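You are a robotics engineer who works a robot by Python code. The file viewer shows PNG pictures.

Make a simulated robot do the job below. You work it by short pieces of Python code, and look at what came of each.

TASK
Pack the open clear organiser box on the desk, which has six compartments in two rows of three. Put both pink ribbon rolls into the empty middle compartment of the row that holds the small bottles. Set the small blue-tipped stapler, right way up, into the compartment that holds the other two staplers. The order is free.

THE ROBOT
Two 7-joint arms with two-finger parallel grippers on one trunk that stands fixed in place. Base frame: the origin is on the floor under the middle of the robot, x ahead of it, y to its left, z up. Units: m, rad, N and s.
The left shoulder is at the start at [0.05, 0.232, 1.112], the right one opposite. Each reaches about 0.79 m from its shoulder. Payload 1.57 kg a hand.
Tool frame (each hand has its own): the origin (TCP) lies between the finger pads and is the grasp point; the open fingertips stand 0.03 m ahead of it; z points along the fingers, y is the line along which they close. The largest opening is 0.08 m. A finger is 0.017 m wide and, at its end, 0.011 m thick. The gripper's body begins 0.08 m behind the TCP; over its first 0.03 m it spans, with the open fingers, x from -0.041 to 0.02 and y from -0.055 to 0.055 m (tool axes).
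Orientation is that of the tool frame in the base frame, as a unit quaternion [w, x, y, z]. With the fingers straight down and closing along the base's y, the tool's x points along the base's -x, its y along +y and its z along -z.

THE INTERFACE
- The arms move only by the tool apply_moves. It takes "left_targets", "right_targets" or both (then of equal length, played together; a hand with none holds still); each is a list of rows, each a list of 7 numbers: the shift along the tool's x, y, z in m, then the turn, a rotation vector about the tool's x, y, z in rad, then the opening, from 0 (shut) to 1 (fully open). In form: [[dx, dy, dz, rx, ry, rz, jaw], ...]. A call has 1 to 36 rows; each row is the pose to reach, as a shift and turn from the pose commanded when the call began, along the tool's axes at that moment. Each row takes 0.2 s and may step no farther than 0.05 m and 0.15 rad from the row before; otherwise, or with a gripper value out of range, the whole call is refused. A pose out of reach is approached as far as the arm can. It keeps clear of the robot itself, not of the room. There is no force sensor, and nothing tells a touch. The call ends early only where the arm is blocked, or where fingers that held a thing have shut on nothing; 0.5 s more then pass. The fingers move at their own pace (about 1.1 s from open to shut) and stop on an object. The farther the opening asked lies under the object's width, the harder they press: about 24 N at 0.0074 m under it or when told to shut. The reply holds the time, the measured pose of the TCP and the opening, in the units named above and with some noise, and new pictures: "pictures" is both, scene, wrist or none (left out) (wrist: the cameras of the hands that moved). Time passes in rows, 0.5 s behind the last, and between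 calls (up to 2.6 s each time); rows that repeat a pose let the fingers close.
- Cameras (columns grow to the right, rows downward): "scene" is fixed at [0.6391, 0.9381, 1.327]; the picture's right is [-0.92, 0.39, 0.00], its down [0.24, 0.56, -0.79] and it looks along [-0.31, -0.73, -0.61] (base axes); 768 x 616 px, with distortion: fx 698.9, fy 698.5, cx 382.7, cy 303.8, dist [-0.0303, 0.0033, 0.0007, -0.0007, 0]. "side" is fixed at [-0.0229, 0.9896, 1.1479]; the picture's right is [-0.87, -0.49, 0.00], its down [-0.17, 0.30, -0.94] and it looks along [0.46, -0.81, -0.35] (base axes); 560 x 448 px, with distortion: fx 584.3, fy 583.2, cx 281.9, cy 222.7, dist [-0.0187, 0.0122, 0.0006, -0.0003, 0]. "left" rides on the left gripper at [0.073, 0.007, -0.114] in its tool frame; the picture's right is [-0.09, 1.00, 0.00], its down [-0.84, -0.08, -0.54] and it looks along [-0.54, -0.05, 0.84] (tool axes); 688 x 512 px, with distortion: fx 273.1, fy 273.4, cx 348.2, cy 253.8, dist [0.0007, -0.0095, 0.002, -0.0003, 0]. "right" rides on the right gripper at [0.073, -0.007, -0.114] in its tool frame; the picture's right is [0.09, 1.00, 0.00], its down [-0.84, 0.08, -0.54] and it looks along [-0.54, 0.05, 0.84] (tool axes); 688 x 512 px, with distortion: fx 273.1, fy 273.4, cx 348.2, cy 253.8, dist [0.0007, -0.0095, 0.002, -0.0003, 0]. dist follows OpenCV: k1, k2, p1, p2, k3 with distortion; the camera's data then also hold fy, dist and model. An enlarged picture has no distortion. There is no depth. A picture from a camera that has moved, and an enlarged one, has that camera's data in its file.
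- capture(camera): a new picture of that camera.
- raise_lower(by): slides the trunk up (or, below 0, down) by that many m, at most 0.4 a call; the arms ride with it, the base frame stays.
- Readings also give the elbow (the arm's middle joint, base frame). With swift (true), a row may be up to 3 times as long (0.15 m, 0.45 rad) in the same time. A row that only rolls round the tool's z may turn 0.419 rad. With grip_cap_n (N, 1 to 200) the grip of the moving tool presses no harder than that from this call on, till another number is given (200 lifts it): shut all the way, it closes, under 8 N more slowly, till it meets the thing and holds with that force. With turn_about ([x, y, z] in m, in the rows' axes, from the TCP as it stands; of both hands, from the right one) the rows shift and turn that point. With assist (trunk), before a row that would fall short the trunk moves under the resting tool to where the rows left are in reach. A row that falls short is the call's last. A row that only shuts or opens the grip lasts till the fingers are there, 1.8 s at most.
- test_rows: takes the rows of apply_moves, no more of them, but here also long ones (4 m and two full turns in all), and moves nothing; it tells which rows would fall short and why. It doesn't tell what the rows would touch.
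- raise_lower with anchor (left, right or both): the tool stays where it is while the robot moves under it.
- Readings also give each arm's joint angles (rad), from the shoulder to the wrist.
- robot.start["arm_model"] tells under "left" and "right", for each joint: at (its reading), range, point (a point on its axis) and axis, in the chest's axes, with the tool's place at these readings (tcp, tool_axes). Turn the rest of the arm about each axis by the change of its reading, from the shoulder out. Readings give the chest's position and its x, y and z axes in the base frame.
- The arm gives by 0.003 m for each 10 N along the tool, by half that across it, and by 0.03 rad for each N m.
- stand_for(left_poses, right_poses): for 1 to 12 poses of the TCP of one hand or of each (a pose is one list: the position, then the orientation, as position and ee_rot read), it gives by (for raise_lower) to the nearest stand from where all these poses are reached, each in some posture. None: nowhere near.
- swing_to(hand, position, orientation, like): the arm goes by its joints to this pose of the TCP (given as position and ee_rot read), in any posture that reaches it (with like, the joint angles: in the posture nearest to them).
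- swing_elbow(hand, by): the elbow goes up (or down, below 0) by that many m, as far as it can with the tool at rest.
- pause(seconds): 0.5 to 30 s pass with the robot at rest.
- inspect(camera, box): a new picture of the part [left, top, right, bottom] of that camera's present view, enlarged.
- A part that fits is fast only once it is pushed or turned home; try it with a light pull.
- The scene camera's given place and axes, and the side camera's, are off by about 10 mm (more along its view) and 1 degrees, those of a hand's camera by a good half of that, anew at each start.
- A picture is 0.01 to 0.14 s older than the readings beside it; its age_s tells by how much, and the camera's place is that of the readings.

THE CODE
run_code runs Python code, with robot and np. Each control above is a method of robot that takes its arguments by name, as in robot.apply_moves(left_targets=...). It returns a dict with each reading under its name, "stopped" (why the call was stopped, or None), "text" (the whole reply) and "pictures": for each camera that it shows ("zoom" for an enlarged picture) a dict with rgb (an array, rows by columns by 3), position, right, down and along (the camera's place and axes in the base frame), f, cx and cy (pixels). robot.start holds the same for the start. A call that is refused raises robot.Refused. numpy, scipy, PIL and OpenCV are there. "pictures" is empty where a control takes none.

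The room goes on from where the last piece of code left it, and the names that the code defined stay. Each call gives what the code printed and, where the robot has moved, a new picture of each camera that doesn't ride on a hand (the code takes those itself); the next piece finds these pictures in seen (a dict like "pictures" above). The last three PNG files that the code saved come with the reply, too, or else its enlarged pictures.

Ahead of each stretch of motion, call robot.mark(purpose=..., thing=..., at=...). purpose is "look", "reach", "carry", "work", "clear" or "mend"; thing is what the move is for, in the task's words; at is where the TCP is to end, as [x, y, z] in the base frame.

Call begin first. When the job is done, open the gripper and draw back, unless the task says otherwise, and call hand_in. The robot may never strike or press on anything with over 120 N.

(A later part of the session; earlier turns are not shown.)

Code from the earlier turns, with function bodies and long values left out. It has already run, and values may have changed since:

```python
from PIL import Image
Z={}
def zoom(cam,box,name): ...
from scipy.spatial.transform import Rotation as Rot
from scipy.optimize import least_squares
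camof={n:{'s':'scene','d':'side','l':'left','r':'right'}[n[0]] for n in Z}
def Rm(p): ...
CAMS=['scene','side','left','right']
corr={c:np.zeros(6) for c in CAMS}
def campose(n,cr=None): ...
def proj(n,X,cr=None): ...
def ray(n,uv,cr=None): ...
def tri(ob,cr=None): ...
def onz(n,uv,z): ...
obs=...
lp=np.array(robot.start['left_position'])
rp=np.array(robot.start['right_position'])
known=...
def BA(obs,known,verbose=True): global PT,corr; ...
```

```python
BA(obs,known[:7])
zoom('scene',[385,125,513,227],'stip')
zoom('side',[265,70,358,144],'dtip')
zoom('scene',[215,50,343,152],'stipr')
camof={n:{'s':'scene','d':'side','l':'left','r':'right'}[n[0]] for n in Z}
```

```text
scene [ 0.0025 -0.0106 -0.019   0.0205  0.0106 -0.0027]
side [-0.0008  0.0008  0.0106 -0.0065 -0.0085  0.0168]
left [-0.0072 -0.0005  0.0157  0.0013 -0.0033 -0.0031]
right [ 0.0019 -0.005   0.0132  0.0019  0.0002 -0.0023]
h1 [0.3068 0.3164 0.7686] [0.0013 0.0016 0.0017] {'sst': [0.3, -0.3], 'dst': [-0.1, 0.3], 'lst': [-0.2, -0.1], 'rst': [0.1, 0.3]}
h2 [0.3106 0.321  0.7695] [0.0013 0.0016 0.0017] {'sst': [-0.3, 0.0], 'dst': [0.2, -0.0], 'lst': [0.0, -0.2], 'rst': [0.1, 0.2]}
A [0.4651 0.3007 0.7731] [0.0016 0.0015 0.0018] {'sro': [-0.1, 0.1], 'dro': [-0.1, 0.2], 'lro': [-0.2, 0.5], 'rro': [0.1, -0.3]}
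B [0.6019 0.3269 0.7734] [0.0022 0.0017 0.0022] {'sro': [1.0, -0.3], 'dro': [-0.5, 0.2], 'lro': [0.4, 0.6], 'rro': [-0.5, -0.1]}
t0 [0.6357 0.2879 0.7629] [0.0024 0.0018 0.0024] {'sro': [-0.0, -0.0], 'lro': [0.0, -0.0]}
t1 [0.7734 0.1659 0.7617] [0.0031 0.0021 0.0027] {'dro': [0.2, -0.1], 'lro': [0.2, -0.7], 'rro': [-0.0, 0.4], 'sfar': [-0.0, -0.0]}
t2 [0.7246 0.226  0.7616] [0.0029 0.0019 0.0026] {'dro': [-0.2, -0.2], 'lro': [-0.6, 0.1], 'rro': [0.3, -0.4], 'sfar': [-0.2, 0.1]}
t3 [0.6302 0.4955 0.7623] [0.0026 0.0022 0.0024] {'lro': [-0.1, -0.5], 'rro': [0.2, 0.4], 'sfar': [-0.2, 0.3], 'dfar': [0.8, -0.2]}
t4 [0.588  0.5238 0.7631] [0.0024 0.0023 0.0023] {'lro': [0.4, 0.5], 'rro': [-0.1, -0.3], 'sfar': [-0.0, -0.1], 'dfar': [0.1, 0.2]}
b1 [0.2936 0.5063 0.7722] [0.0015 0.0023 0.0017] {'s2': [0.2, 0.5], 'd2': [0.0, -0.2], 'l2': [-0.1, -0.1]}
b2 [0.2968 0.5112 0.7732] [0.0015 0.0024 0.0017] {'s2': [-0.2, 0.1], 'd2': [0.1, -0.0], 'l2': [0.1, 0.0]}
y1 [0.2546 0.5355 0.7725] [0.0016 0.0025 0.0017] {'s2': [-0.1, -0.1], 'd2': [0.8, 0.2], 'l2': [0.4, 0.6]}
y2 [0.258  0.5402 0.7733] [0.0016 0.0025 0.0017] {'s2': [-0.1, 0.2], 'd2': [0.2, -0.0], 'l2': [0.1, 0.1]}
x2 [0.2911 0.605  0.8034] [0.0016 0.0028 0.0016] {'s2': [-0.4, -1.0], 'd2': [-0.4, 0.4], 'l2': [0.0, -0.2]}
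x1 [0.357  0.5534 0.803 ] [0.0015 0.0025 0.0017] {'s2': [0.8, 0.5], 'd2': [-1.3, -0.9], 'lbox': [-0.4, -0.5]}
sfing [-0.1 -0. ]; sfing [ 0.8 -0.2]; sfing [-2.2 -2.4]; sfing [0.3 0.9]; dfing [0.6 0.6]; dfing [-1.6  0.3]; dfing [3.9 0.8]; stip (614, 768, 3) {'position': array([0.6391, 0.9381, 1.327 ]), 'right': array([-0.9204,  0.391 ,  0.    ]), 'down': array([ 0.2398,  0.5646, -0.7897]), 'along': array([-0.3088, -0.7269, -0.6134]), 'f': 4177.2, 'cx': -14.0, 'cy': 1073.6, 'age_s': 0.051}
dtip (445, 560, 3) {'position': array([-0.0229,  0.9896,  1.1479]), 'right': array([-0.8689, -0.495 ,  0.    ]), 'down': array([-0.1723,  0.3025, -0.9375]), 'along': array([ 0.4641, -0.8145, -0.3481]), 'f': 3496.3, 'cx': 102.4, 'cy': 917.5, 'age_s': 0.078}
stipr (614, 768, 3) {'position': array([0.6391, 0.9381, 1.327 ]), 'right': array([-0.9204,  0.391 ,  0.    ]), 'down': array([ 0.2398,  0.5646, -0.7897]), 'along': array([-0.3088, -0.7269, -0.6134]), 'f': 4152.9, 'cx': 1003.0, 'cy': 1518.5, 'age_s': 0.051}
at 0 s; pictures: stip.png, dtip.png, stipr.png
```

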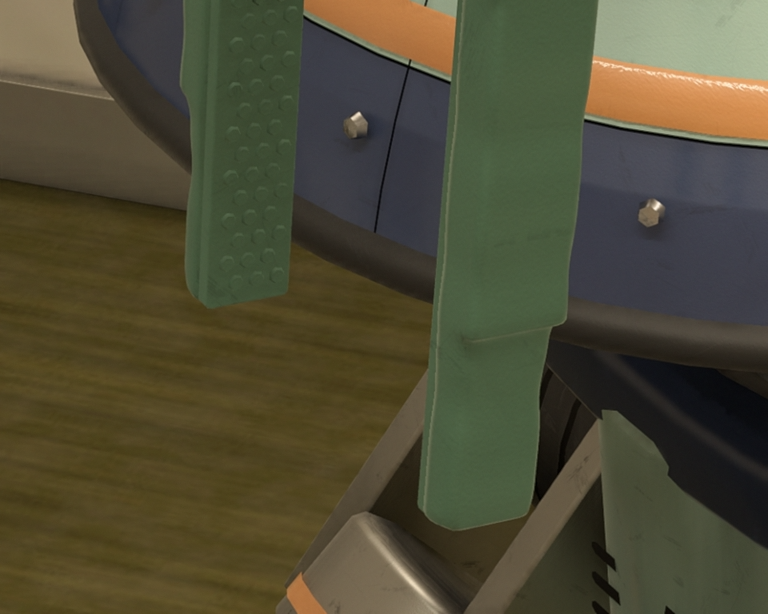

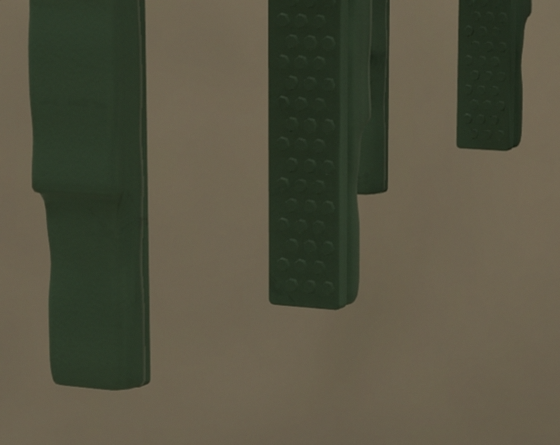

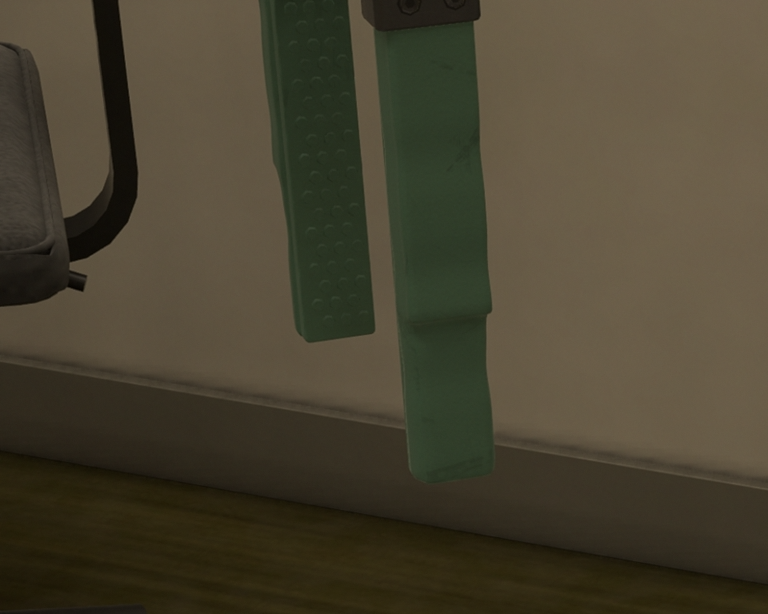

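```python
w=0.0083
known2=[('stip',(209,308),lp+[w,-.04,-.03],.6),('stip',(289,294),lp+[-w,-.04,-.03],.6),
('stipr',(307,343),rp+[w,-.04,-.03],.6),('stipr',(376,333),rp+[-w,-.04,-.03],.6),
('dtip',(269,304),lp+[w,-.04,-.03],.6),('dtip',(338,310),lp+[-w,-.04,-.03],.6),
('dtip',(456,148),rp+[w,-.04,-.03],.6),('dtip',(508,151),rp+[-w,-.04,-.03],.6),
('dtip',(151,382),lp+[-w,.04,-.03],.6),('dtip',(388,191),rp+[-w,.04,-.03],.6)]+known[7:]
import inspect as _i
def BA(obs,known,verbose=True):
    global corr,PT
    names=list(obs)
    def un(x):
        return {c:x[6*i:6*i+6] for i,c in enumerate(CAMS)},x[24:].reshape(-1,3)
    def res(x):
        cr,X=un(x);r=[]
        for c in CAMS:
            k=1 if c in('scene','side') else .6
            r+=list(cr[c]/(k*np.array([.01,.01,.02,.017,.017,.017])))
        for nm,Xi in zip(names,X):
            for n,uv in obs[nm].items():
                s=0.0004 if camof[n] in('scene','side') else 0.001
                r+=list((proj(n,Xi,cr)-uv)/Z[n]['f']/s)
        for n,uv,Xk,s in known:
            r+=list((proj(n,Xk,cr)-uv)/Z[n]['f']/(s*0.0012))
        return np.array(r)
    x0=np.concatenate([corr[c] for c in CAMS]+[tri(obs[k]) for k in names])
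    sol=least_squares(res,x0,loss='soft_l1',x_scale=0.01)
    corr,X=un(sol.x);PT=dict(zip(names,X))
    if verbose:
        for c in CAMS:print(c,corr[c])
        for k in names:print(k,PT[k],{n:np.round(proj(n,PT[k])-uv,1).tolist() for n,uv in obs[k].items()})
        for n,uv,Xk,s in known: print(n,np.round(proj(n,Xk)-uv,1),end='; ')
BA(obs,known2)
def T(name,**ob):
    X=tri(ob);print(name,X,{n:np.round(proj(n,X)-uv,1).tolist() for n,uv in ob.items()});return X
print()
T('div1 near top',s2=(168,35),dbox=(403,188))
T('div2 near top',s2=(556,101),d2=(458,123))
T('div2 far top',lbox=(512,332),dbox=(73,353))
T('div1 far top',lbox=(391,437),dbox=(56,263))
T('long div left end',sbox=(677,326),lbox=(565,80))
T('long div right end',sbox=(111,213),dro=(189,399))
T('gate mark',s2=(278,601),d2=(58,278))
T('anvil centre',sst=(345,412),dst=(141,259))
T('tipcorner+',lst=(518,355),rst=(501,395),sst=(390,327),dst=(128,166))
T('tipcorner-',lst=(470,424),rst=(410,458),sst=(304,313),dst=(110,133))
T('hinge+ top rear',sst=(460,163),dst=(449,167),rst=(294,76),lst=(207,124))
T('hinge- top rear',sst=(397,152),dst=(421,141),rst=(218,139),lst=(172,188))
T('hinge+ pin',sst=(457,193),dst=(426,188),lst=(234,138))
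```

```text
scene [ 0.0045 -0.0074 -0.0163  0.0247  0.009  -0.0056]
side [ 0.0015  0.0015  0.0114 -0.0057 -0.0102  0.0124]
left [-0.008  -0.0017  0.0165  0.0016 -0.0022 -0.0064]
right [ 0.002  -0.0061  0.0144  0.0019  0.0021 -0.004 ]
h1 [0.3059 0.3155 0.7687] {'sst': [0.2, -0.2], 'dst': [-0.6, 0.5], 'lst': [-1.1, -0.0], 'rst': [0.3, 0.1]}
h2 [0.3097 0.3201 0.7697] {'sst': [-0.3, 0.1], 'dst': [-0.2, 0.3], 'lst': [-0.7, -0.1], 'rst': [0.4, 0.0]}
A [0.4639 0.3004 0.773 ] {'sro': [0.2, -0.0], 'dro': [0.0, 0.4], 'lro': [-0.3, 0.7], 'rro': [0.1, -0.1]}
B [0.6004 0.327  0.7728] {'sro': [0.9, -0.4], 'dro': [-0.3, 0.4], 'lro': [0.4, 0.6], 'rro': [-0.7, 0.1]}
t0 [0.6342 0.2883 0.7624] {'sro': [-0.0, -0.0], 'lro': [0.0, -0.0]}
t1 [0.7719 0.1671 0.7613] {'dro': [0.2, 0.0], 'lro': [0.1, -0.8], 'rro': [-0.0, 0.8], 'sfar': [-0.0, 0.0]}
t2 [0.7229 0.2268 0.7611] {'dro': [-0.0, -0.1], 'lro': [-0.6, -0.0], 'rro': [0.3, -0.1], 'sfar': [-0.1, 0.1]}
t3 [0.6281 0.4956 0.7615] {'lro': [0.2, -0.6], 'rro': [0.1, 0.1], 'sfar': [-0.2, 0.3], 'dfar': [0.7, -0.5]}
t4 [0.5859 0.5237 0.7623] {'lro': [0.8, 0.4], 'rro': [-0.3, -0.6], 'sfar': [-0.0, -0.0], 'dfar': [-0.0, -0.1]}
b1 [0.2922 0.505  0.7718] {'s2': [0.1, 0.4], 'd2': [0.0, -0.2], 'l2': [-0.1, -0.1]}
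b2 [0.2953 0.5098 0.7728] {'s2': [-0.2, 0.1], 'd2': [0.1, 0.0], 'l2': [0.2, 0.0]}
y1 [0.2532 0.534  0.7721] {'s2': [-0.3, -0.1], 'd2': [0.6, 0.2], 'l2': [0.5, 0.7]}
y2 [0.2566 0.5386 0.7729] {'s2': [-0.2, 0.2], 'd2': [0.2, -0.1], 'l2': [0.2, 0.0]}
x2 [0.2895 0.6036 0.8026] {'s2': [-0.3, -1.0], 'd2': [-0.1, 0.5], 'l2': [0.2, 0.1]}
x1 [0.3553 0.5523 0.8022] {'s2': [0.7, 0.3], 'd2': [-0.8, -0.6], 'lbox': [-0.5, -0.4]}
stip [-0.6 -0.1]; stip [ 0.5 -1.2]; stipr [ 0.2 -0.2]; stipr [0.5 0.1]; dtip [-1.2 -0.7]; dtip [ 0.1 -0.2]; dtip [-0.8 -0.6]; dtip [-0.9 -0.2]; dtip [ 1.1 -0. ]; dtip [ 0.5 -0.4]; lf [ 4.7 -5. ]; lf [ 5.1 -0.4]; lf [-1.8 -2.3]; lf [-2.   3.8]; rf [ 1.7 -2.7]; rf [2.8 2.5]; rf [-4.6 -2.4]; rf [-6.1  1. ]; 
div1 near top [0.2956 0.4754 0.8021] {'s2': [-0.0, -0.5], 'dbox': [-0.1, 0.2]}
div2 near top [0.2291 0.526  0.8024] {'s2': [0.0, 0.6], 'd2': [0.2, -0.4]}
div2 far top [0.3524 0.6837 0.8021] {'lbox': [0.4, 0.8], 'dbox': [1.0, 0.6]}
div1 far top [0.4187 0.6333 0.802 ] {'lbox': [0.1, 0.2], 'dbox': [0.2, 0.2]}
long div left end [0.2286 0.6511 0.8032] {'sbox': [-0.3, 0.1], 'lbox': [0.3, -0.3]}
long div right end [0.4175 0.5045 0.8027] {'sbox': [0.0, 0.1], 'dro': [0.1, -0.1]}
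gate mark [0.3284 0.5847 0.753 ] {'s2': [0.1, 0.8], 'd2': [0.3, -0.5]}
anvil centre [0.3472 0.366  0.7539] {'sst': [0.0, 0.4], 'dst': [0.2, -0.3]}
tipcorner+ [0.343  0.3752 0.7828] {'lst': [0.5, 2.1], 'rst': [4.2, 1.2], 'sst': [-3.2, 3.5], 'dst': [6.8, 0.1]}
tipcorner- [0.3563 0.3636 0.7827] {'lst': [-1.7, -0.8], 'rst': [0.7, 2.6], 'sst': [0.9, 0.2], 'dst': [0.3, 0.7]}
hinge+ top rear [0.2946 0.3135 0.7664] {'sst': [1.2, -0.1], 'dst': [-0.8, 0.4], 'rst': [0.4, -0.9], 'lst': [-0.9, 1.4]}
hinge- top rear [0.306  0.3044 0.7665] {'sst': [0.6, -0.4], 'dst': [0.3, 0.4], 'rst': [-0.5, 1.1], 'lst': [-0.1, 0.2]}
hinge+ pin [0.2979 0.3185 0.7625] {'sst': [-0.1, 0.1], 'dst': [-0.1, -0.1], 'lst': [-0.0, -0.3]}
at 0 s; pictures: none, as the robot has not moved
```

```python
import cv2
ang=np.radians(52.05)
U=np.array([np.cos(ang),np.sin(ang),0]);V=np.array([-np.sin(ang),np.cos(ang),0]);Zh=np.array([0,0,1.])
O=(PT['x1']+PT['x2'])/2;O[2]=0
def B2W(u,v,z):return O+u*U+v*V+z*Zh
def W2B(X):X=np.array(X)-O;return np.array([X@U,X@V,X[2]])
for k in ['x1','x2','b1','b2','y1','y2','h1','h2','A','B','t0']:print(k,W2B(PT[k]))
def rect(n,z,u0,u1,v0,v1,s=4000,grid=0.01):
    vs=np.arange(v0,v1,1/s);us=np.arange(u0,u1,1/s)
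    X=O+us[:,None,None]*U+vs[None,:,None]*V+z*Zh
    uv=proj(n,X).astype(np.float32)
    im=cv2.remap(Z[n]['rgb'],uv[...,0],uv[...,1],cv2.INTER_CUBIC)
    im=np.clip(im.astype(float)*1.5,0,255).astype(np.uint8)
    ov=im.copy()
    for g in np.arange(np.ceil(v0/grid),v1/grid):
        x=int(round((g*grid-v0)*s));cv2.line(ov,(x,0),(x,im.shape[0]),(0,255,255),1);cv2.putText(im,str(int(round(g*grid*1000))),(x+1,10),0,.33,(255,255,255),1)
    for g in np.arange(np.ceil(u0/grid),u1/grid):
        y=int(round((g*grid-u0)*s));cv2.line(ov,(0,y),(im.shape[1],y),(0,255,255),1);cv2.putText(im,str(int(round(g*grid*1000))),(0,y-1),0,.33,(255,255,255),1)
    return cv2.addWeighted(im,.8,ov,.2,0)
a=[rect('l2',0.7695,-.11,.01,-.05,.05),rect('s2',0.7695,-.11,.01,-.05,.05)]
b=[rect('l2',0.786,-.11,.01,-.05,.05),rect('s2',0.786,-.11,.01,-.05,.05)]
c=[rect('l2',0.754,-.11,.01,-.05,.05),rect('s2',0.754,-.11,.01,-.05,.05)]
Image.fromarray(np.hstack([np.vstack(a),np.vstack(b),np.vstack(c)])).save('r1.png')
a=[rect(n,z,-.235,-.12,-.18,-.115) for n,z in (('lst',.7665),('lst',.783),('sst',.751),('rst',.751))]
Image.fromarray(np.hstack(a)).save('r2.png')
# rim height
for z in (.805,.81,.815,.82):
    print(z,'near rim',W2B(onz('sbox',(400,97),z)),W2B(onz('dbox',(450,225),z)),W2B(onz('lbox',(200,243),z)),'far rim',W2B(onz('sbox',(380,474),z)),W2B(onz('dbox',(57,320),z)))
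```

```text
x1 [ 0.     -0.0417  0.8022]
x2 [-0.      0.0417  0.8026]
b1 [-0.0761 -0.021   0.7718]
b2 [-0.0703 -0.0205  0.7728]
y1 [-0.0772  0.0276  0.7721]
y2 [-0.0715  0.0277  0.7729]
h1 [-0.2171 -0.1484  0.7687]
h2 [-0.2111 -0.1485  0.7697]
A [-0.1318 -0.2822  0.773 ]
B [-0.0269 -0.3735  0.7728]
t0 [-0.0367 -0.424   0.7624]
0.805 near rim [-0.1051 -0.0037  0.805 ] [-0.1053  0.0119  0.805 ] [-0.0986 -0.0299  0.805 ] far rim [0.1029 0.0076 0.805 ] [0.107  0.0152 0.805 ]
0.81 near rim [-0.0996 -0.0039  0.81  ] [-0.1021  0.0194  0.81  ] [-0.1004 -0.0306  0.81  ] far rim [0.1065 0.0074 0.81  ] [0.107  0.0227 0.81  ]
0.815 near rim [-0.0942 -0.0041  0.815 ] [-0.099   0.0268  0.815 ] [-0.1022 -0.0313  0.815 ] far rim [0.11   0.0071 0.815 ] [0.107  0.0301 0.815 ]
0.82 near rim [-0.0887 -0.0042  0.82  ] [-0.0958  0.0343  0.82  ] [-0.104 -0.032  0.82 ] far rim [0.1136 0.0068 0.82  ] [0.107  0.0375 0.82  ]
at 0 s; pictures: r1.png, r2.png
```

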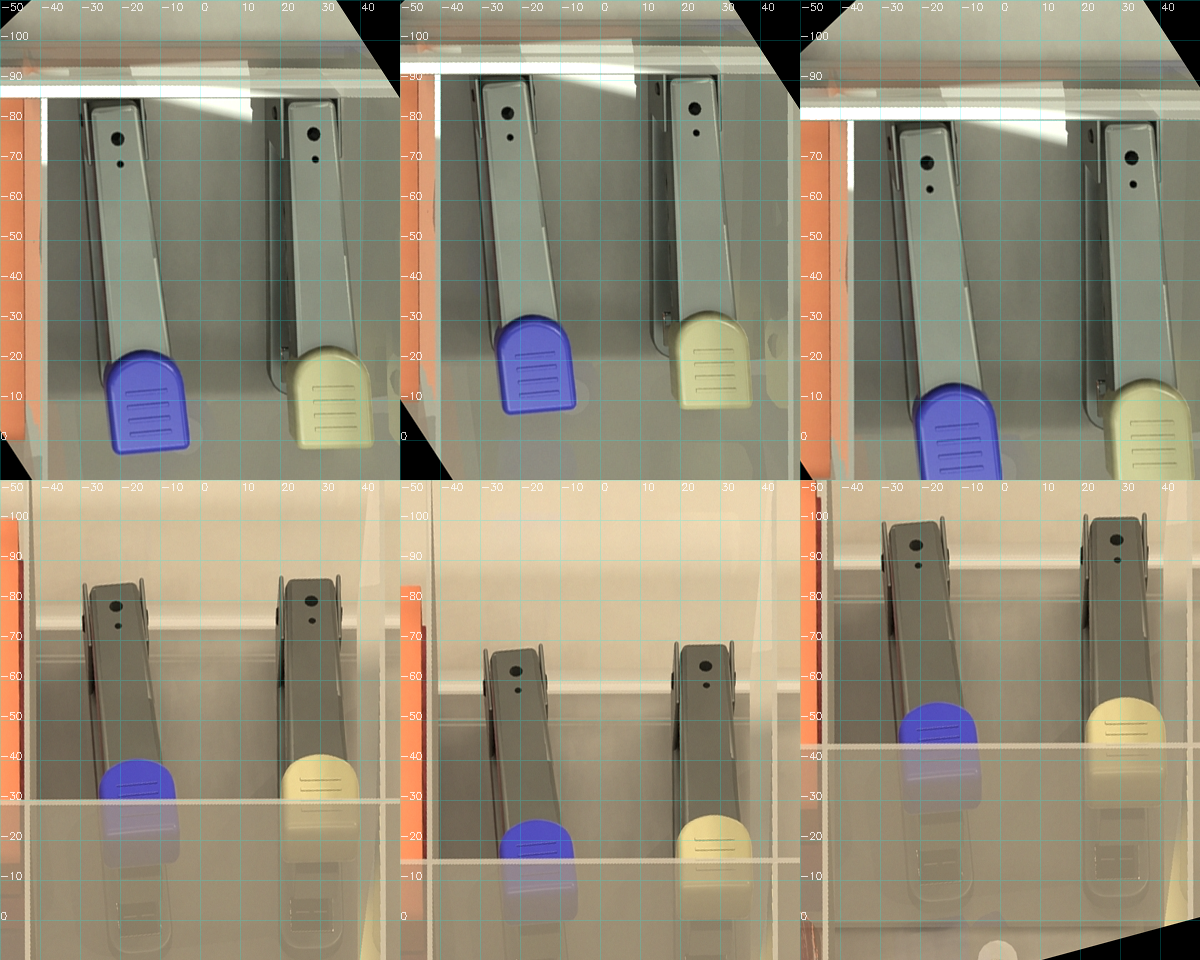

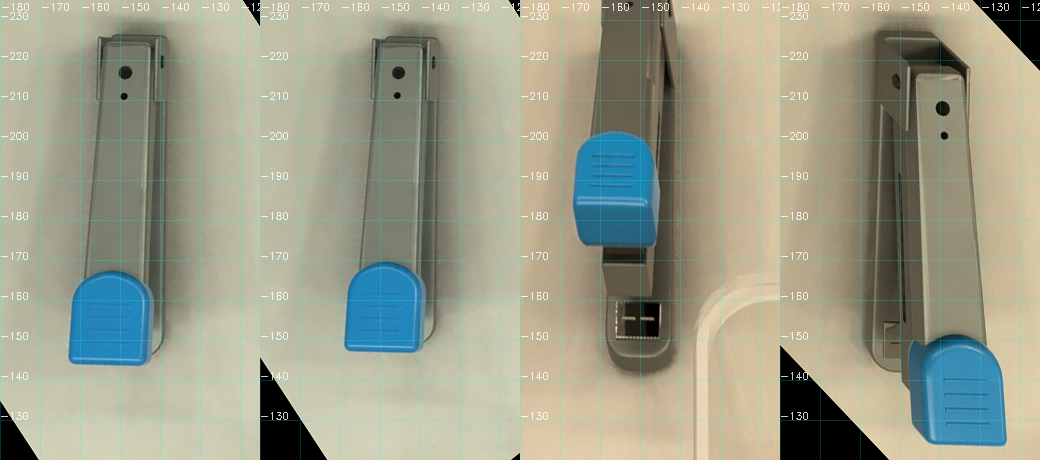

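```python
a=[rect('sro',.773,-.165,-.10,-.315,-.25),rect('lro',.773,-.165,-.10,-.315,-.25),rect('sro',.773,-.06,.005,-.405,-.34),rect('lro',.773,-.06,.005,-.405,-.34)]
a=[x[:260,:260] for x in a]
b=[rect('sro',.749,-.165,-.10,-.315,-.25),rect('dro',.749,-.165,-.10,-.315,-.25),rect('sro',.749,-.06,.005,-.405,-.34),rect('dro',.749,-.06,.005,-.405,-.34)]
b=[x[:260,:260] for x in b]
Image.fromarray(np.vstack([np.hstack(a),np.hstack(b)])).save('r1.png')
a=[rect(n,.752,-.11,.12,-.06,.06,s=3300) for n in('sbox','lbox','dbox')]
Image.fromarray(np.hstack(a)).save('r2.png')
def rectv(n,v,u0,u1,z0,z1,s=8000,grid=.005):
    us=np.arange(u0,u1,1/s);zs=np.arange(z1,z0,-1/s)
    X=O+us[None,:,None]*U+v*V+zs[:,None,None]*Zh
    uv=proj(n,X).astype(np.float32)
    im=cv2.remap(Z[n]['rgb'],uv[...,0],uv[...,1],cv2.INTER_CUBIC)
    im=np.clip(im.astype(float)*1.5,0,255).astype(np.uint8);ov=im.copy()
    for g in np.arange(np.ceil(u0/grid),u1/grid):
        x=int(round((g*grid-u0)*s));cv2.line(ov,(x,0),(x,im.shape[0]),(0,255,255),1);cv2.putText(im,str(int(round(g*grid*1000))),(x+1,10),0,.33,(255,255,255),1)
    for g in np.arange(np.ceil(z0/grid),z1/grid):
        y=int(round((z1-g*grid)*s));cv2.line(ov,(0,y),(im.shape[1],y),(0,255,255),1);cv2.putText(im,str(int(round(g*grid*1000))),(0,y-1),0,.33,(255,255,255),1)
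    return cv2.addWeighted(im,.8,ov,.2,0)
Image.fromarray(rectv('dst',-.1415,-.235,-.135,.74,.795)).save('r3.png')
R0=Rot.from_quat([0,1,0,0])
def Ry(deg):return Rot.from_euler('z',deg,degrees=True)*R0
def q4(Rr):
    q=Rr.as_quat();return [float(q[3]),float(q[0]),float(q[1]),float(q[2])]
poses=[list(map(float,p))+q4(Ry(y)) for p,y in [([.6004,.327,.785],-25),([.59,.335,.84],-25),(B2W(.068,0,.788),52),(B2W(.068,0,.88),52),([.464,.3,.785],52),(B2W(-.158,-.149,.804),52),(B2W(-.07,.004,.807),-128)]]
print(robot.stand_for(left_poses=poses)['text'])
```

```text
by: None
at 0 s; pictures: scene, side, r1.png, r2.png, r3.png
```

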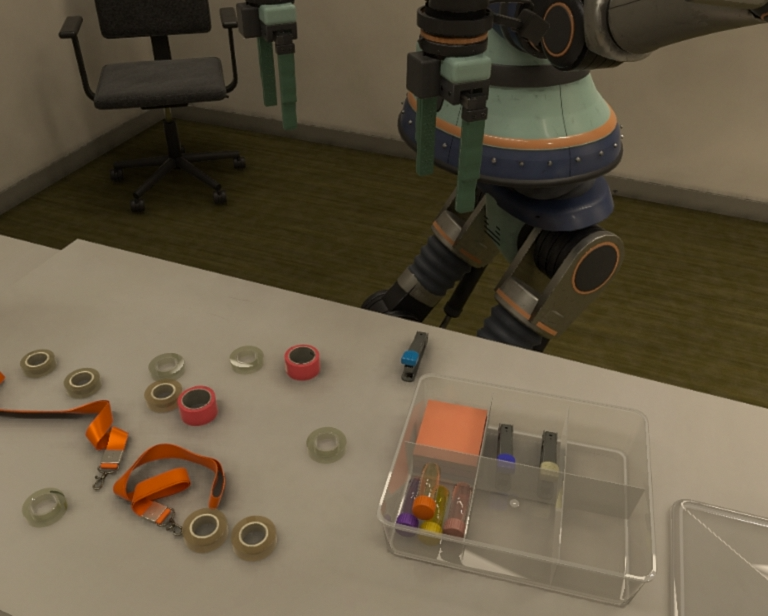

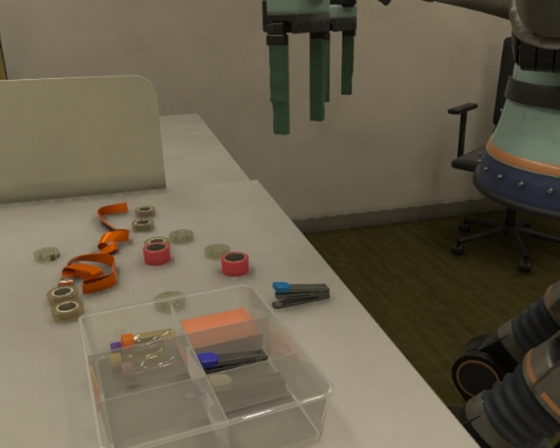

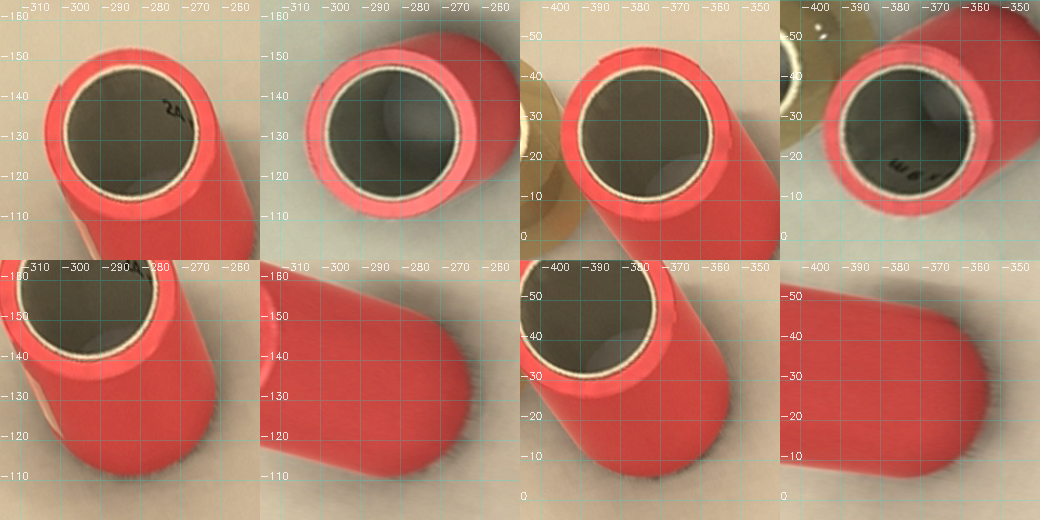

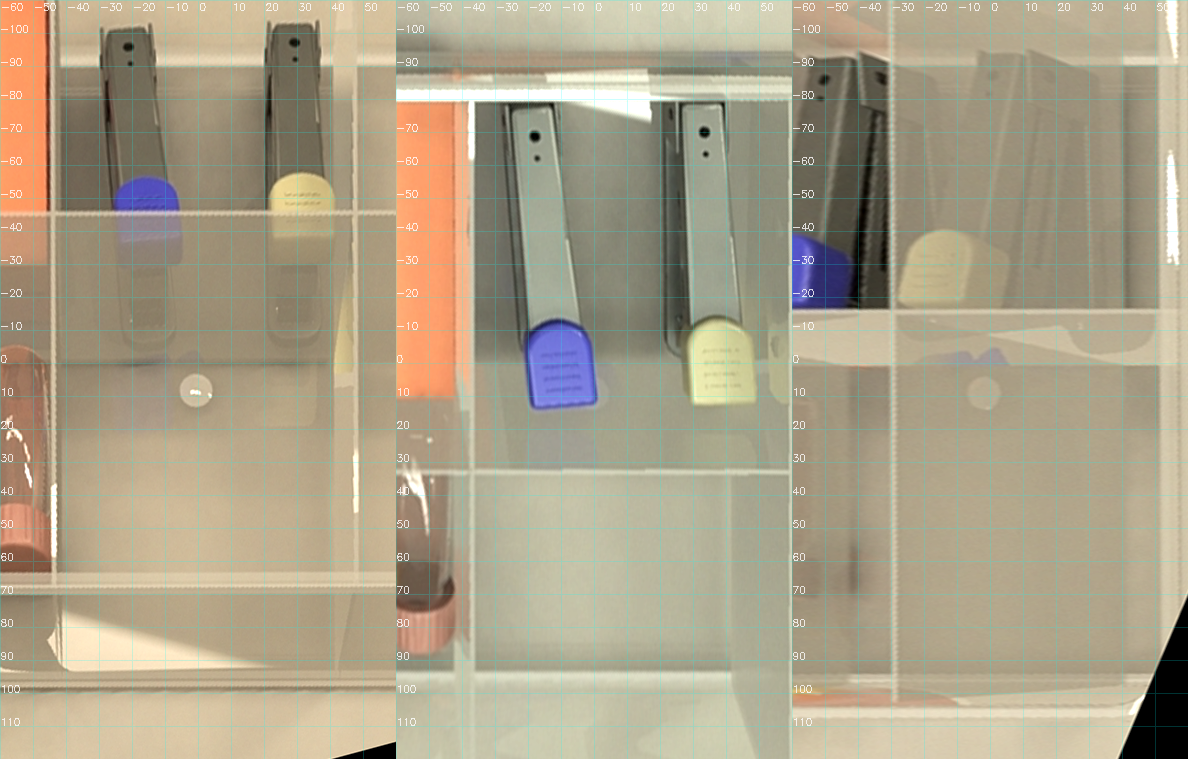

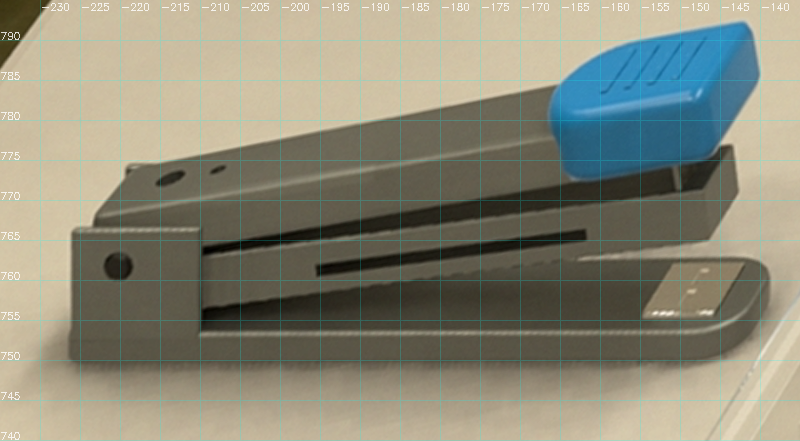

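```python
for p in poses: print(np.round(p,3),robot.stand_for(left_poses=[p])['text'])
am=robot.start['arm_model']['left']
pts=np.array(am['point']);axs=np.array(am['axis']);qa=np.array(am['at'])
def FK(q):
    Tm=np.eye(4);out=[]
    for i in range(7):
        out.append((Tm@np.r_[pts[i],1])[:3])
        Ri=Rot.from_rotvec(axs[i]/np.linalg.norm(axs[i])*(q[i]-qa[i])).as_matrix()
        Ti=np.eye(4);Ti[:3,:3]=Ri;Ti[:3,3]=pts[i]-Ri@pts[i];Tm=Tm@Ti
    return (Tm@np.r_[am['tcp'],1])[:3],Tm[:3,:3]@np.array(am['tool_axes']).T,np.array(out)
for e in (0.035,.1,.2,.3,.4,.5,.6):
    q=qa.copy();q[3]=e;o=FK(q)[2];print(e,np.linalg.norm(o[5]-o[1]))
print(np.hypot(.6004-.0505,.327-.232))
```

```text
[0.6   0.327 0.785 0.    0.216 0.976 0.   ] by: None
[0.59  0.335 0.84  0.    0.216 0.976 0.   ] by: -0.1
[ 0.364  0.632  0.788  0.    -0.438  0.899  0.   ] by: -0.1
[ 0.364  0.632  0.88   0.    -0.438  0.899  0.   ] by: 0.0
[ 0.464  0.3    0.785  0.    -0.438  0.899  0.   ] by: 0.0
[ 0.343  0.362  0.804  0.    -0.438  0.899  0.   ] by: 0.0
[0.276 0.525 0.807 0.    0.899 0.438 0.   ] by: 0.0
0.035 0.5801746679490206
0.1 0.5808365925471133
0.2 0.58065734432134
0.3 0.5790271440818018
0.4 0.5759500697800403
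0.5 0.5714338188305637
0.6 0.5654896890504262
0.5580457060134054
at 0 s; pictures: scene, side
```

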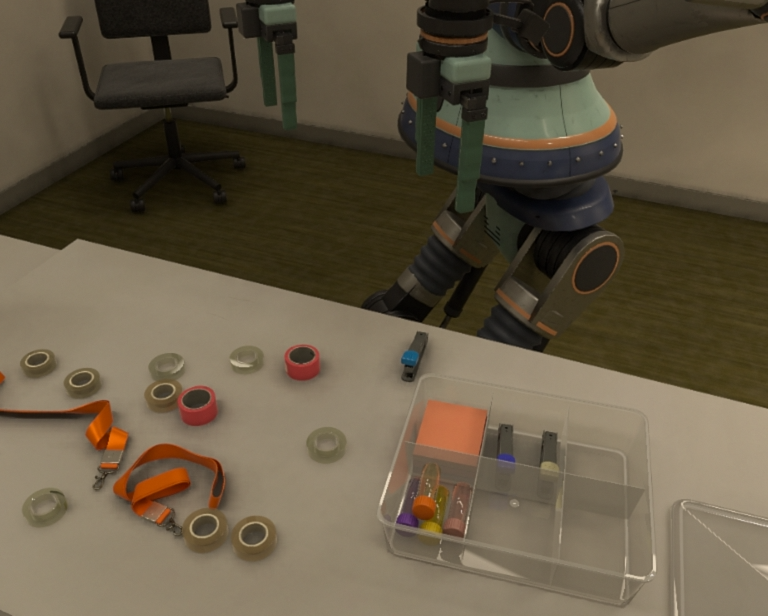

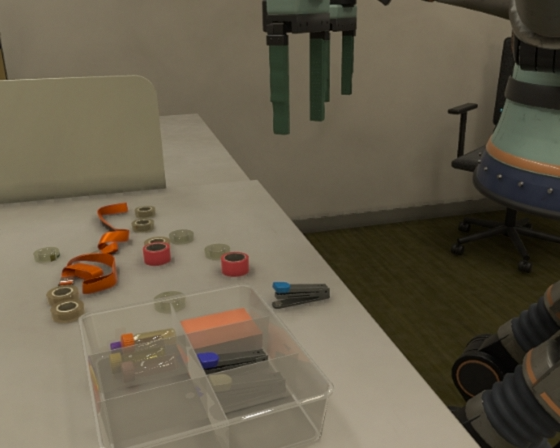

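```python
from scipy.interpolate import BSpline
def RT(yaw,pitch=0):return Rot.from_euler('z',yaw,degrees=True)*Rot.from_euler('y',-pitch,degrees=True)*R0
cmd=dict(p=np.array([0.3136,0.3625,1.0318]),yaw=0.,pitch=0.,w=0.08)
def torows(seq,c=None):
    c=c or cmd;Rc=RT(c['yaw'],c['pitch']);rows=[]
    for p,y,pt,w in seq:
        rows.append([float(v) for v in list(Rc.inv().apply(np.array(p)-c['p']))+list((Rc.inv()*RT(y,pt)).as_rotvec())+[min(1,max(0,w/0.08))]])
    return rows
def ss(t):t=np.clip(t,0,1);return t*t*(3-2*t)
def path(ctrl,n,yaw=None,pitch=None,w=None,tr=(0,1),tw=(0,1),c=None,ease=ss):
    c=c or cmd
    yaw=c['yaw'] if yaw is None else yaw;pitch=c['pitch'] if pitch is None else pitch;w=c['w'] if w is None else w
    C=np.array([c['p']]+[np.array(x,float) for x in ctrl]);k=min(2,len(C)-1)
    kn=np.r_[[0]*k,np.linspace(0,1,len(C)-k+1),[1]*k]
    D=BSpline(kn,C,k)(np.linspace(0,1,1000));s=np.r_[0,np.cumsum(np.linalg.norm(np.diff(D,axis=0),axis=1))]
    seq=[]
    for i in range(1,n+1):
        t=i/n;d=ease(t)*s[-1];a=ss((t-tr[0])/(tr[1]-tr[0]));b=ss((t-tw[0])/(tw[1]-tw[0]))
        seq.append((np.array([np.interp(d,s,D[:,j]) for j in range(3)]),c['yaw']+a*(yaw-c['yaw']),c['pitch']+a*(pitch-c['pitch']),c['w']+b*(w-c['w'])))
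    return seq
def endof(seq):p,y,pt,w=seq[-1];return dict(p=np.array(p),yaw=y,pitch=pt,w=w)
def run(seq,**kw):
    global cmd,last
    last=robot.apply_moves(left_targets=torows(seq),**kw)
    cmd=endof(seq)
    q=last['left_ee_rot'];Rr=Rot.from_quat([q[1],q[2],q[3],q[0]])
    print('stopped',last['stopped'],'t',last['clock'],'pos',last['left_position'],'err mm',np.round((np.array(last['left_position'])-cmd['p'])*1000,1),'rot err deg',np.round(np.degrees((Rr*RT(cmd['yaw'],cmd['pitch']).inv()).as_rotvec()),2),'w',last['left_width'],'q',last['left_joint angles'],'elbow',last['left_elbow'],'chest',last['chest position'])
    return last
def fl(p):return [float(round(x,4)) for x in p]
YB,PB=-12,12
YX=52.05
gB=np.array([.6004,.327,.7640])-0.0215*RT(YB,PB).apply([0,0,1])
pB=B2W(.0712,0,.7640+.0031)-0.0215*RT(YX,PB).apply([0,0,1])
gA=np.array([.4639,.3004,.785]);pA=B2W(.0248,0,.788)
up=lambda p,h:np.array(p)+[0,0,h]
gS=B2W(-.157,-.1495,.804);pS=B2W(-.075,.005,.807)
seq=[(up(gB,.05),YB,PB,.062),(gB,YB,PB,.062),(up(gB,.08),YB,PB,.062),(up(pB,.09),YX,PB,.062),(pB,YX,PB,.062),(up(pB,.09),YX,PB,.062),(up(gA,.08),YX,0,.062),(gA,YX,0,.062),(up(pA,.09),YX,0,.062),(pA,YX,0,.062),(up(pA,.09),YX,0,.06),(gS,YX,0,.04),(up(gS,.09),YX-30,0,.04),(up((gS+pS)/2,.09),YX-100,0,.04),(up(pS,.09),YX-180,0,.04),(pS,YX-180,0,.04)]
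print(robot.test_rows(left_targets=torows(seq))['text'])
print(gB,pB)
```

```text
left hand would fall short: row 1, 2, 3 (row 1: joint 1, 2 at its end (1 is at the shoulder); short by 0.029 m and 0.017 rad; another posture of the arm reaches the last pose; with assist the robot looks for a place from which the rows are in reach)
[0.596  0.3279 0.785 ] [0.3634 0.6305 0.7881]
at 0 s; pictures: scene, side
```

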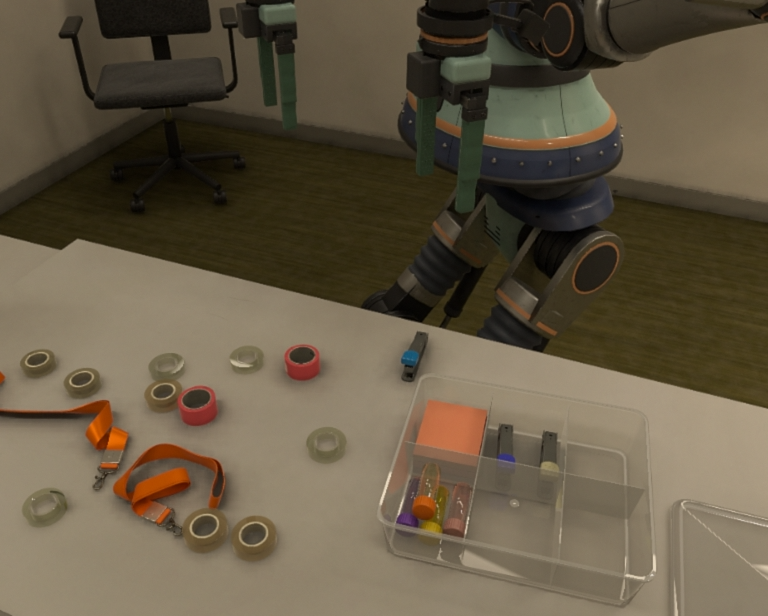

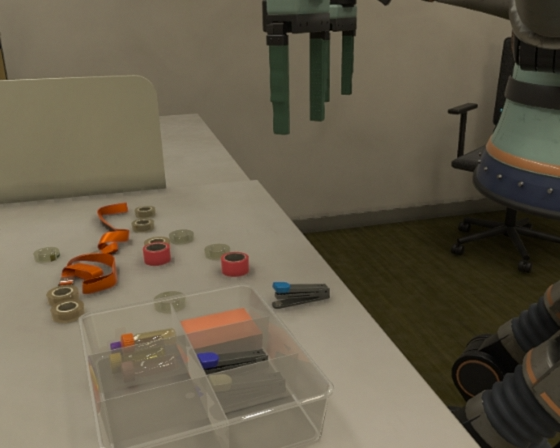

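```python
sB=seq[0:6];sA=seq[6:11];sS=seq[11:]
def tst(name,s):print(name,robot.test_rows(left_targets=torows(s))['text'])
tst('A,B',sA+sB)
tst('S,A,B',sS+[(up(pS,.09),YX-180,0,.04),(up((pS+gA)/2,.09),YX-90,0,.04)]+sA+sB)
tst('B',sB[:2])
for pb in (20,30):
    g=np.array([.6004,.327,.7640])-0.0215*RT(YB,pb).apply([0,0,1])
    tst('B%d'%pb,[(up(g,.05),YB,pb,.062),(g,YB,pb,.062)])
rng=np.array(am['range']);chest=np.array([.0005,-.0001,1.1124])
def IK(p,Rr,q0,ez=None,ch=chest):
    def f(q):
        t,M,o=FK(q);r=list(t+ch-p)+list(0.3*(Rot.from_matrix(M)*Rr.inv()).as_rotvec())+list(0.001*(q-q0))
        if ez is not None:r.append(0.1*(o[3][2]+ch[2]-ez))
        return r
    s=least_squares(f,np.clip(q0,rng[:,0]+1e-3,rng[:,1]-1e-3),bounds=(rng[:,0],rng[:,1]));return s.x,np.linalg.norm(s.fun[:6])
for ez in (1.0,1.04,1.08,1.12,1.16,1.2):
    for q0 in ([1.5,.7,-1.5,1,1.5,-1.4,.5],[1.5,.7,1.5,1,1.5,-1.4,.5]):
        q,e=IK(up(gB,.07),RT(YB,PB),np.array(q0),ez)
        if e<1e-3:
            tr=np.array([FK(qa+(q-qa)*t)[0]+chest for t in np.linspace(0,1,7)])
            print(ez,np.round(q,2),FK(q)[2][3]+chest,np.round(tr,2).tolist());break
```

```text
A,B every row is in reach
S,A,B every row is in reach
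B left hand would fall short: row 1, 2 (row 1: joint 1, 2 at its end (1 is at the shoulder); short by 0.029 m and 0.017 rad; another posture of the arm reaches the last pose; with assist the robot looks for a place from which the rows are in reach)
B20 left hand would fall short: row 1, 2 (row 1: joint 1, 2 at its end (1 is at the shoulder); short by 0.006 m and 0.0 rad; another posture of the arm reaches the last pose; with assist the robot looks for a place from which the rows are in reach)
B30 left hand would fall short: row 2 (row 2: joint 1, 2 at its end (1 is at the shoulder); short by 0.031 m and 0.0 rad; another posture of the arm reaches the last pose; with assist the robot looks for a place from which the rows are in reach)
1.0 [ 1.06  0.59 -0.7   1.09  0.91 -1.61  0.02] [0.2778 0.3845 1.0018] [[0.31, 0.36, 1.03], [0.36, 0.42, 1.02], [0.4, 0.46, 0.98], [0.44, 0.47, 0.93], [0.49, 0.44, 0.89], [0.55, 0.39, 0.86], [0.6, 0.33, 0.86]]
1.04 [ 1.23  0.7  -1.09  1.09  1.2  -1.46  0.11] [0.2771 0.4072 1.0408] [[0.31, 0.36, 1.03], [0.35, 0.41, 1.01], [0.39, 0.44, 0.97], [0.44, 0.44, 0.92], [0.49, 0.42, 0.87], [0.54, 0.37, 0.85], [0.6, 0.33, 0.86]]
1.08 [ 1.42  0.74 -1.48  1.09  1.45 -1.3   0.14] [0.2794 0.4157 1.0801] [[0.31, 0.36, 1.03], [0.35, 0.41, 1.01], [0.39, 0.43, 0.96], [0.43, 0.42, 0.9], [0.48, 0.39, 0.86], [0.54, 0.35, 0.84], [0.6, 0.33, 0.86]]
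1.12 [ 1.63  0.72 -1.88  1.09  1.7  -1.14  0.14] [0.2841 0.4124 1.1193] [[0.31, 0.36, 1.03], [0.35, 0.4, 1.0], [0.39, 0.41, 0.94], [0.43, 0.38, 0.89], [0.48, 0.35, 0.84], [0.53, 0.32, 0.83], [0.6, 0.33, 0.86]]
1.16 [ 1.81  0.64 -2.27  1.09  2.01 -0.98  0.09] [0.2915 0.3962 1.1583] [[0.31, 0.36, 1.03], [0.34, 0.39, 0.99], [0.38, 0.38, 0.93], [0.43, 0.34, 0.87], [0.47, 0.29, 0.83], [0.52, 0.28, 0.81], [0.6, 0.33, 0.86]]
1.2 [ 1.92  0.54 -2.57  1.09  2.29 -0.86 -0.01] [0.2989 0.374  1.1852] [[0.31, 0.36, 1.03], [0.34, 0.38, 0.98], [0.38, 0.35, 0.92], [0.42, 0.29, 0.86], [0.46, 0.24, 0.81], [0.51, 0.25, 0.79], [0.6, 0.33, 0.86]]
at 0 s; pictures: scene, side
```

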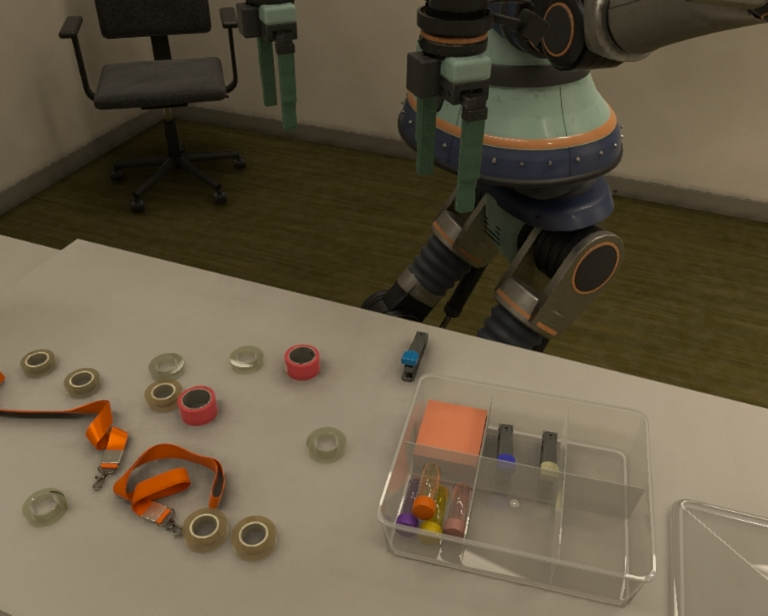

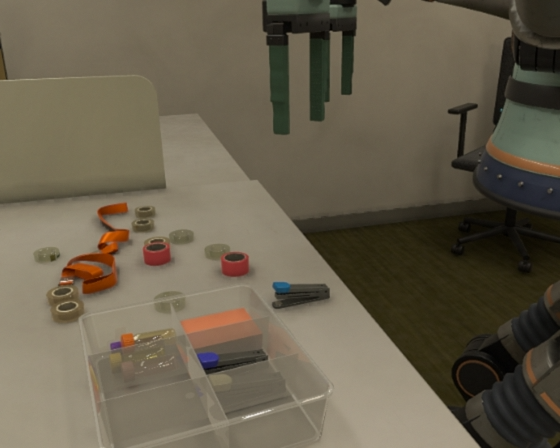

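```python
print('clear tape',onz('sro',(391,178),.761))
YA=18
sA2=[(up(gA,.06),YA,0,.062),(gA,YA,0,.062),(up(gA,.09),YA,0,.062)]+sA[2:]
r=robot.test_rows(left_targets=torows(sA2+sB+sS))['text'];print(r)
s=path([up(gA,.11)+[-.01,.004,0],up(gA,.045)],12,yaw=YA,w=.062)
r2=robot.test_rows(left_targets=torows(s))['text'];print(r2)
def zoom(cam,box,name,save=True):
    p=robot.inspect(camera=cam,box=[int(b) for b in box])['pictures']['zoom'];Z[name]=p;camof[name]=cam
    if save:Image.fromarray(p['rgb']).save(name+'.png')
    return p
def circ(c,r):a=np.linspace(0,2*np.pi,60);return np.array(c)+r*np.c_[np.cos(a),np.sin(a),0*a]
def draw(n,lines,gain=1.3):
    im=np.clip(Z[n]['rgb']*gain,0,255).astype(np.uint8).copy()
    for l in lines:cv2.polylines(im,[np.round(proj(n,np.array(l))*16).astype(np.int32)],False,(0,255,255),1,cv2.LINE_AA,4)
    Image.fromarray(im).save(n+'.png')
if 'every' in r and 'every' in r2:
    robot.mark(purpose='reach',thing='near pink ribbon roll',at=fl(gA))
    run(s)
    zoom('left',[220,110,500,320],'lA')
    draw('lA',[circ(PT['A'],.0212)])
```

```text
clear tape [0.526  0.2627 0.761 ]
every row is in reach
every row is in reach
stopped None t 2.9 pos [0.4637, 0.3003, 0.8284] err mm [-0.2 -0.1 -1.6] rot err deg [-0.15  0.21 -0.28] w 0.0622 q [-1.054, 2.478, 0.496, 1.628, 2.053, -0.874, 0.871] elbow [0.2656, 0.4059, 1.2125] chest [0.0005, -0.0001, 1.1124]
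at 3 s; pictures: scene, side, lA.png
```

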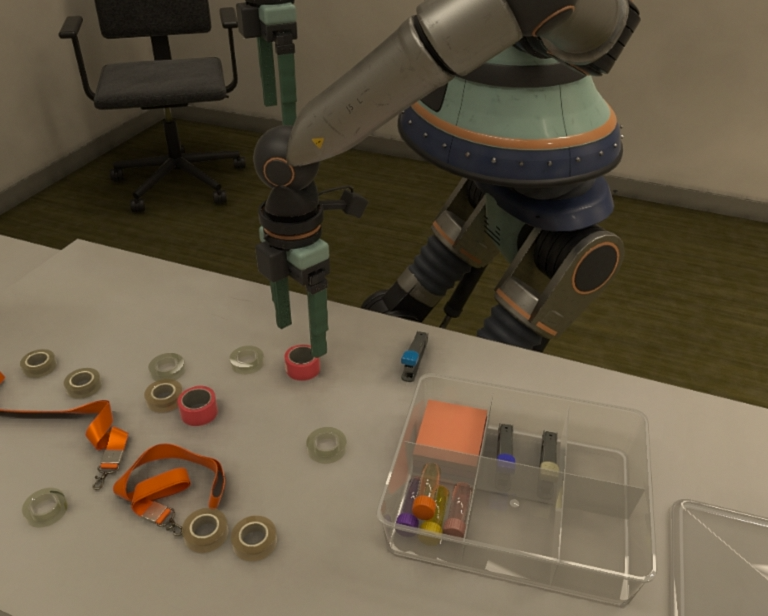

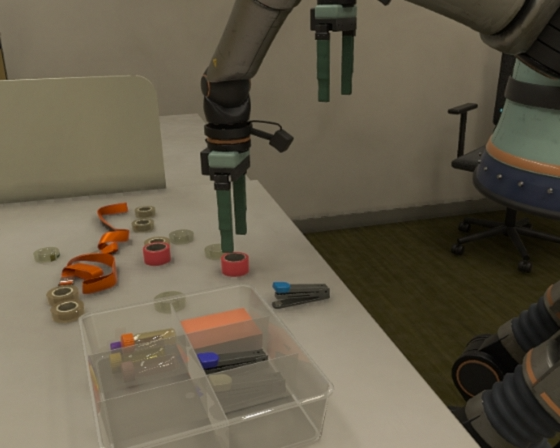

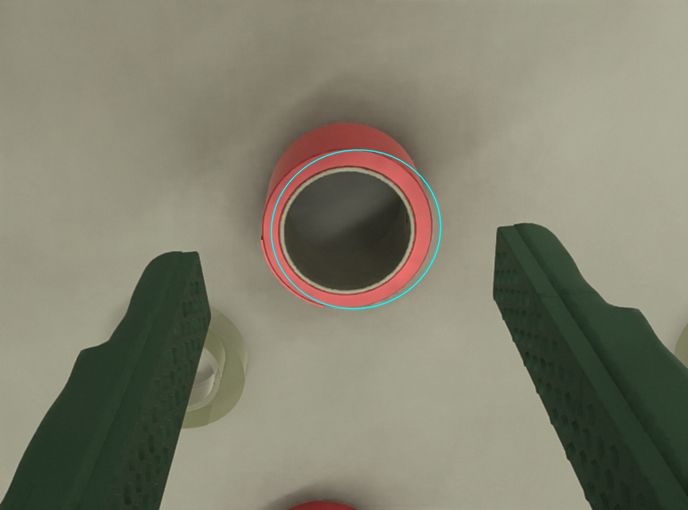

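```python
def tippts(r=None,wd=None):
    r=r or last;q=r['left_ee_rot'];Rr=Rot.from_quat([q[1],q[2],q[3],q[0]]);wd=wd or r['left_width'];out=[]
    for sg in(-1,1):
        out.append(np.array(r['left_position'])+Rr.apply([[.0083,sg*wd/2,.01],[.0083,sg*wd/2,.03],[-.0083,sg*wd/2,.03],[-.0083,sg*wd/2,.01]]))
    return out
for i in range(4):
    p=zoom('left',[220,110,500,320],'lA%d'%i,False);print(p['position'],p['along'],p['right'],onz('lA%d'%i,(347.5,229),.773))
zoom('scene',[240,285,368,387],'sA');draw('sA',tippts()+[circ(PT['A'],.0212)])
zoom('side',[185,207,278,281],'dA');draw('dA',tippts()+[circ(PT['A'],.0212)])
draw('lA3',tippts()+[circ(PT['A'],.0212)])
```

```text
[0.3935 0.284  0.9432] [ 0.5278  0.1129 -0.8418] [-0.215   0.9767 -0.0038] [0.4629 0.2982 0.773 ]
[0.3935 0.284  0.9432] [ 0.5278  0.1129 -0.8418] [-0.215   0.9767 -0.0038] [0.4629 0.2982 0.773 ]
[0.3935 0.284  0.9432] [ 0.5278  0.1129 -0.8418] [-0.215   0.9767 -0.0038] [0.4629 0.2982 0.773 ]
[0.3935 0.284  0.9432] [ 0.5278  0.1129 -0.8418] [-0.215   0.9767 -0.0038] [0.4629 0.2982 0.773 ]
at 3 s; pictures: sA.png, dA.png, lA3.png
```

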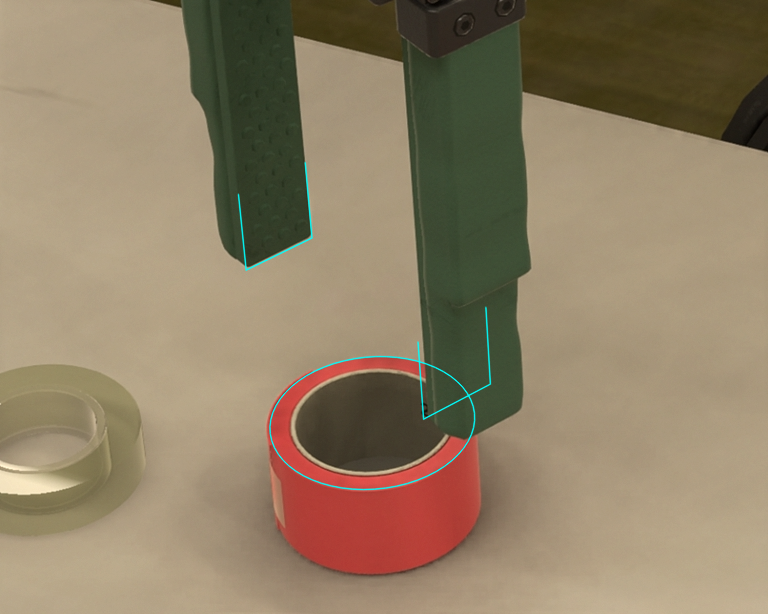

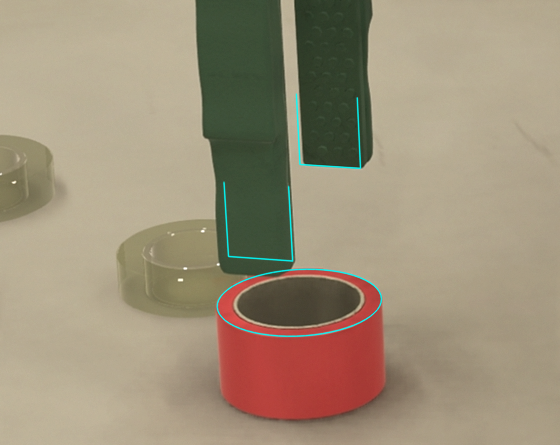

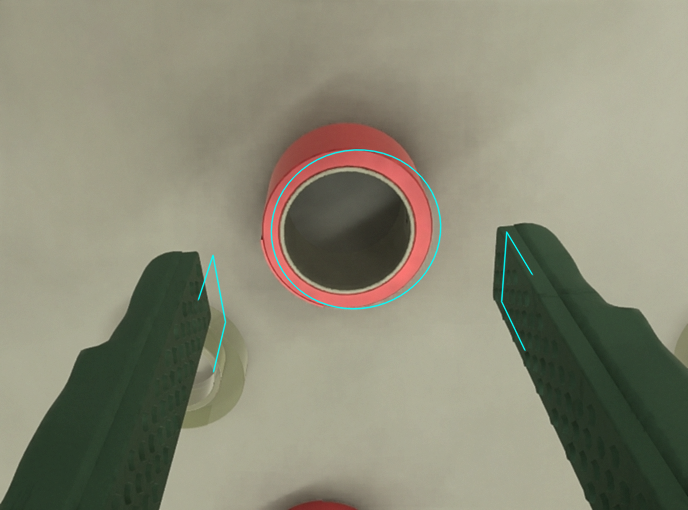

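```python
gA=np.array([.4639,.3004,.7865])
s=path([gA],4)+[(gA,YA,0,.032)]
r=robot.test_rows(left_targets=torows(s))['text'];print(r)
if 'every' in r:
    run(s)
    zoom('scene',[240,295,368,397],'sA');draw('sA',tippts()+[circ(PT['A'],.0212)])
    zoom('side',[185,217,278,291],'dA');draw('dA',tippts()+[circ(PT['A'],.0212)])
    zoom('left',[220,110,500,320],'lAg');draw('lAg',tippts()+[circ(PT['A'],.0212)])
```

```text
every row is in reach
stopped None t 4.8 pos [0.4662, 0.3009, 0.7842] err mm [ 2.3  0.5 -2.3] rot err deg [ 0.24 -0.08 -0.17] w 0.0417 q [-1.162, 2.529, 0.464, 1.578, 2.044, -0.768, 0.88] elbow [0.2838, 0.3932, 1.1925] chest [0.0005, -0.0001, 1.1126]
at 5 s; pictures: scene, side, sA.png, dA.png, lAg.png
```

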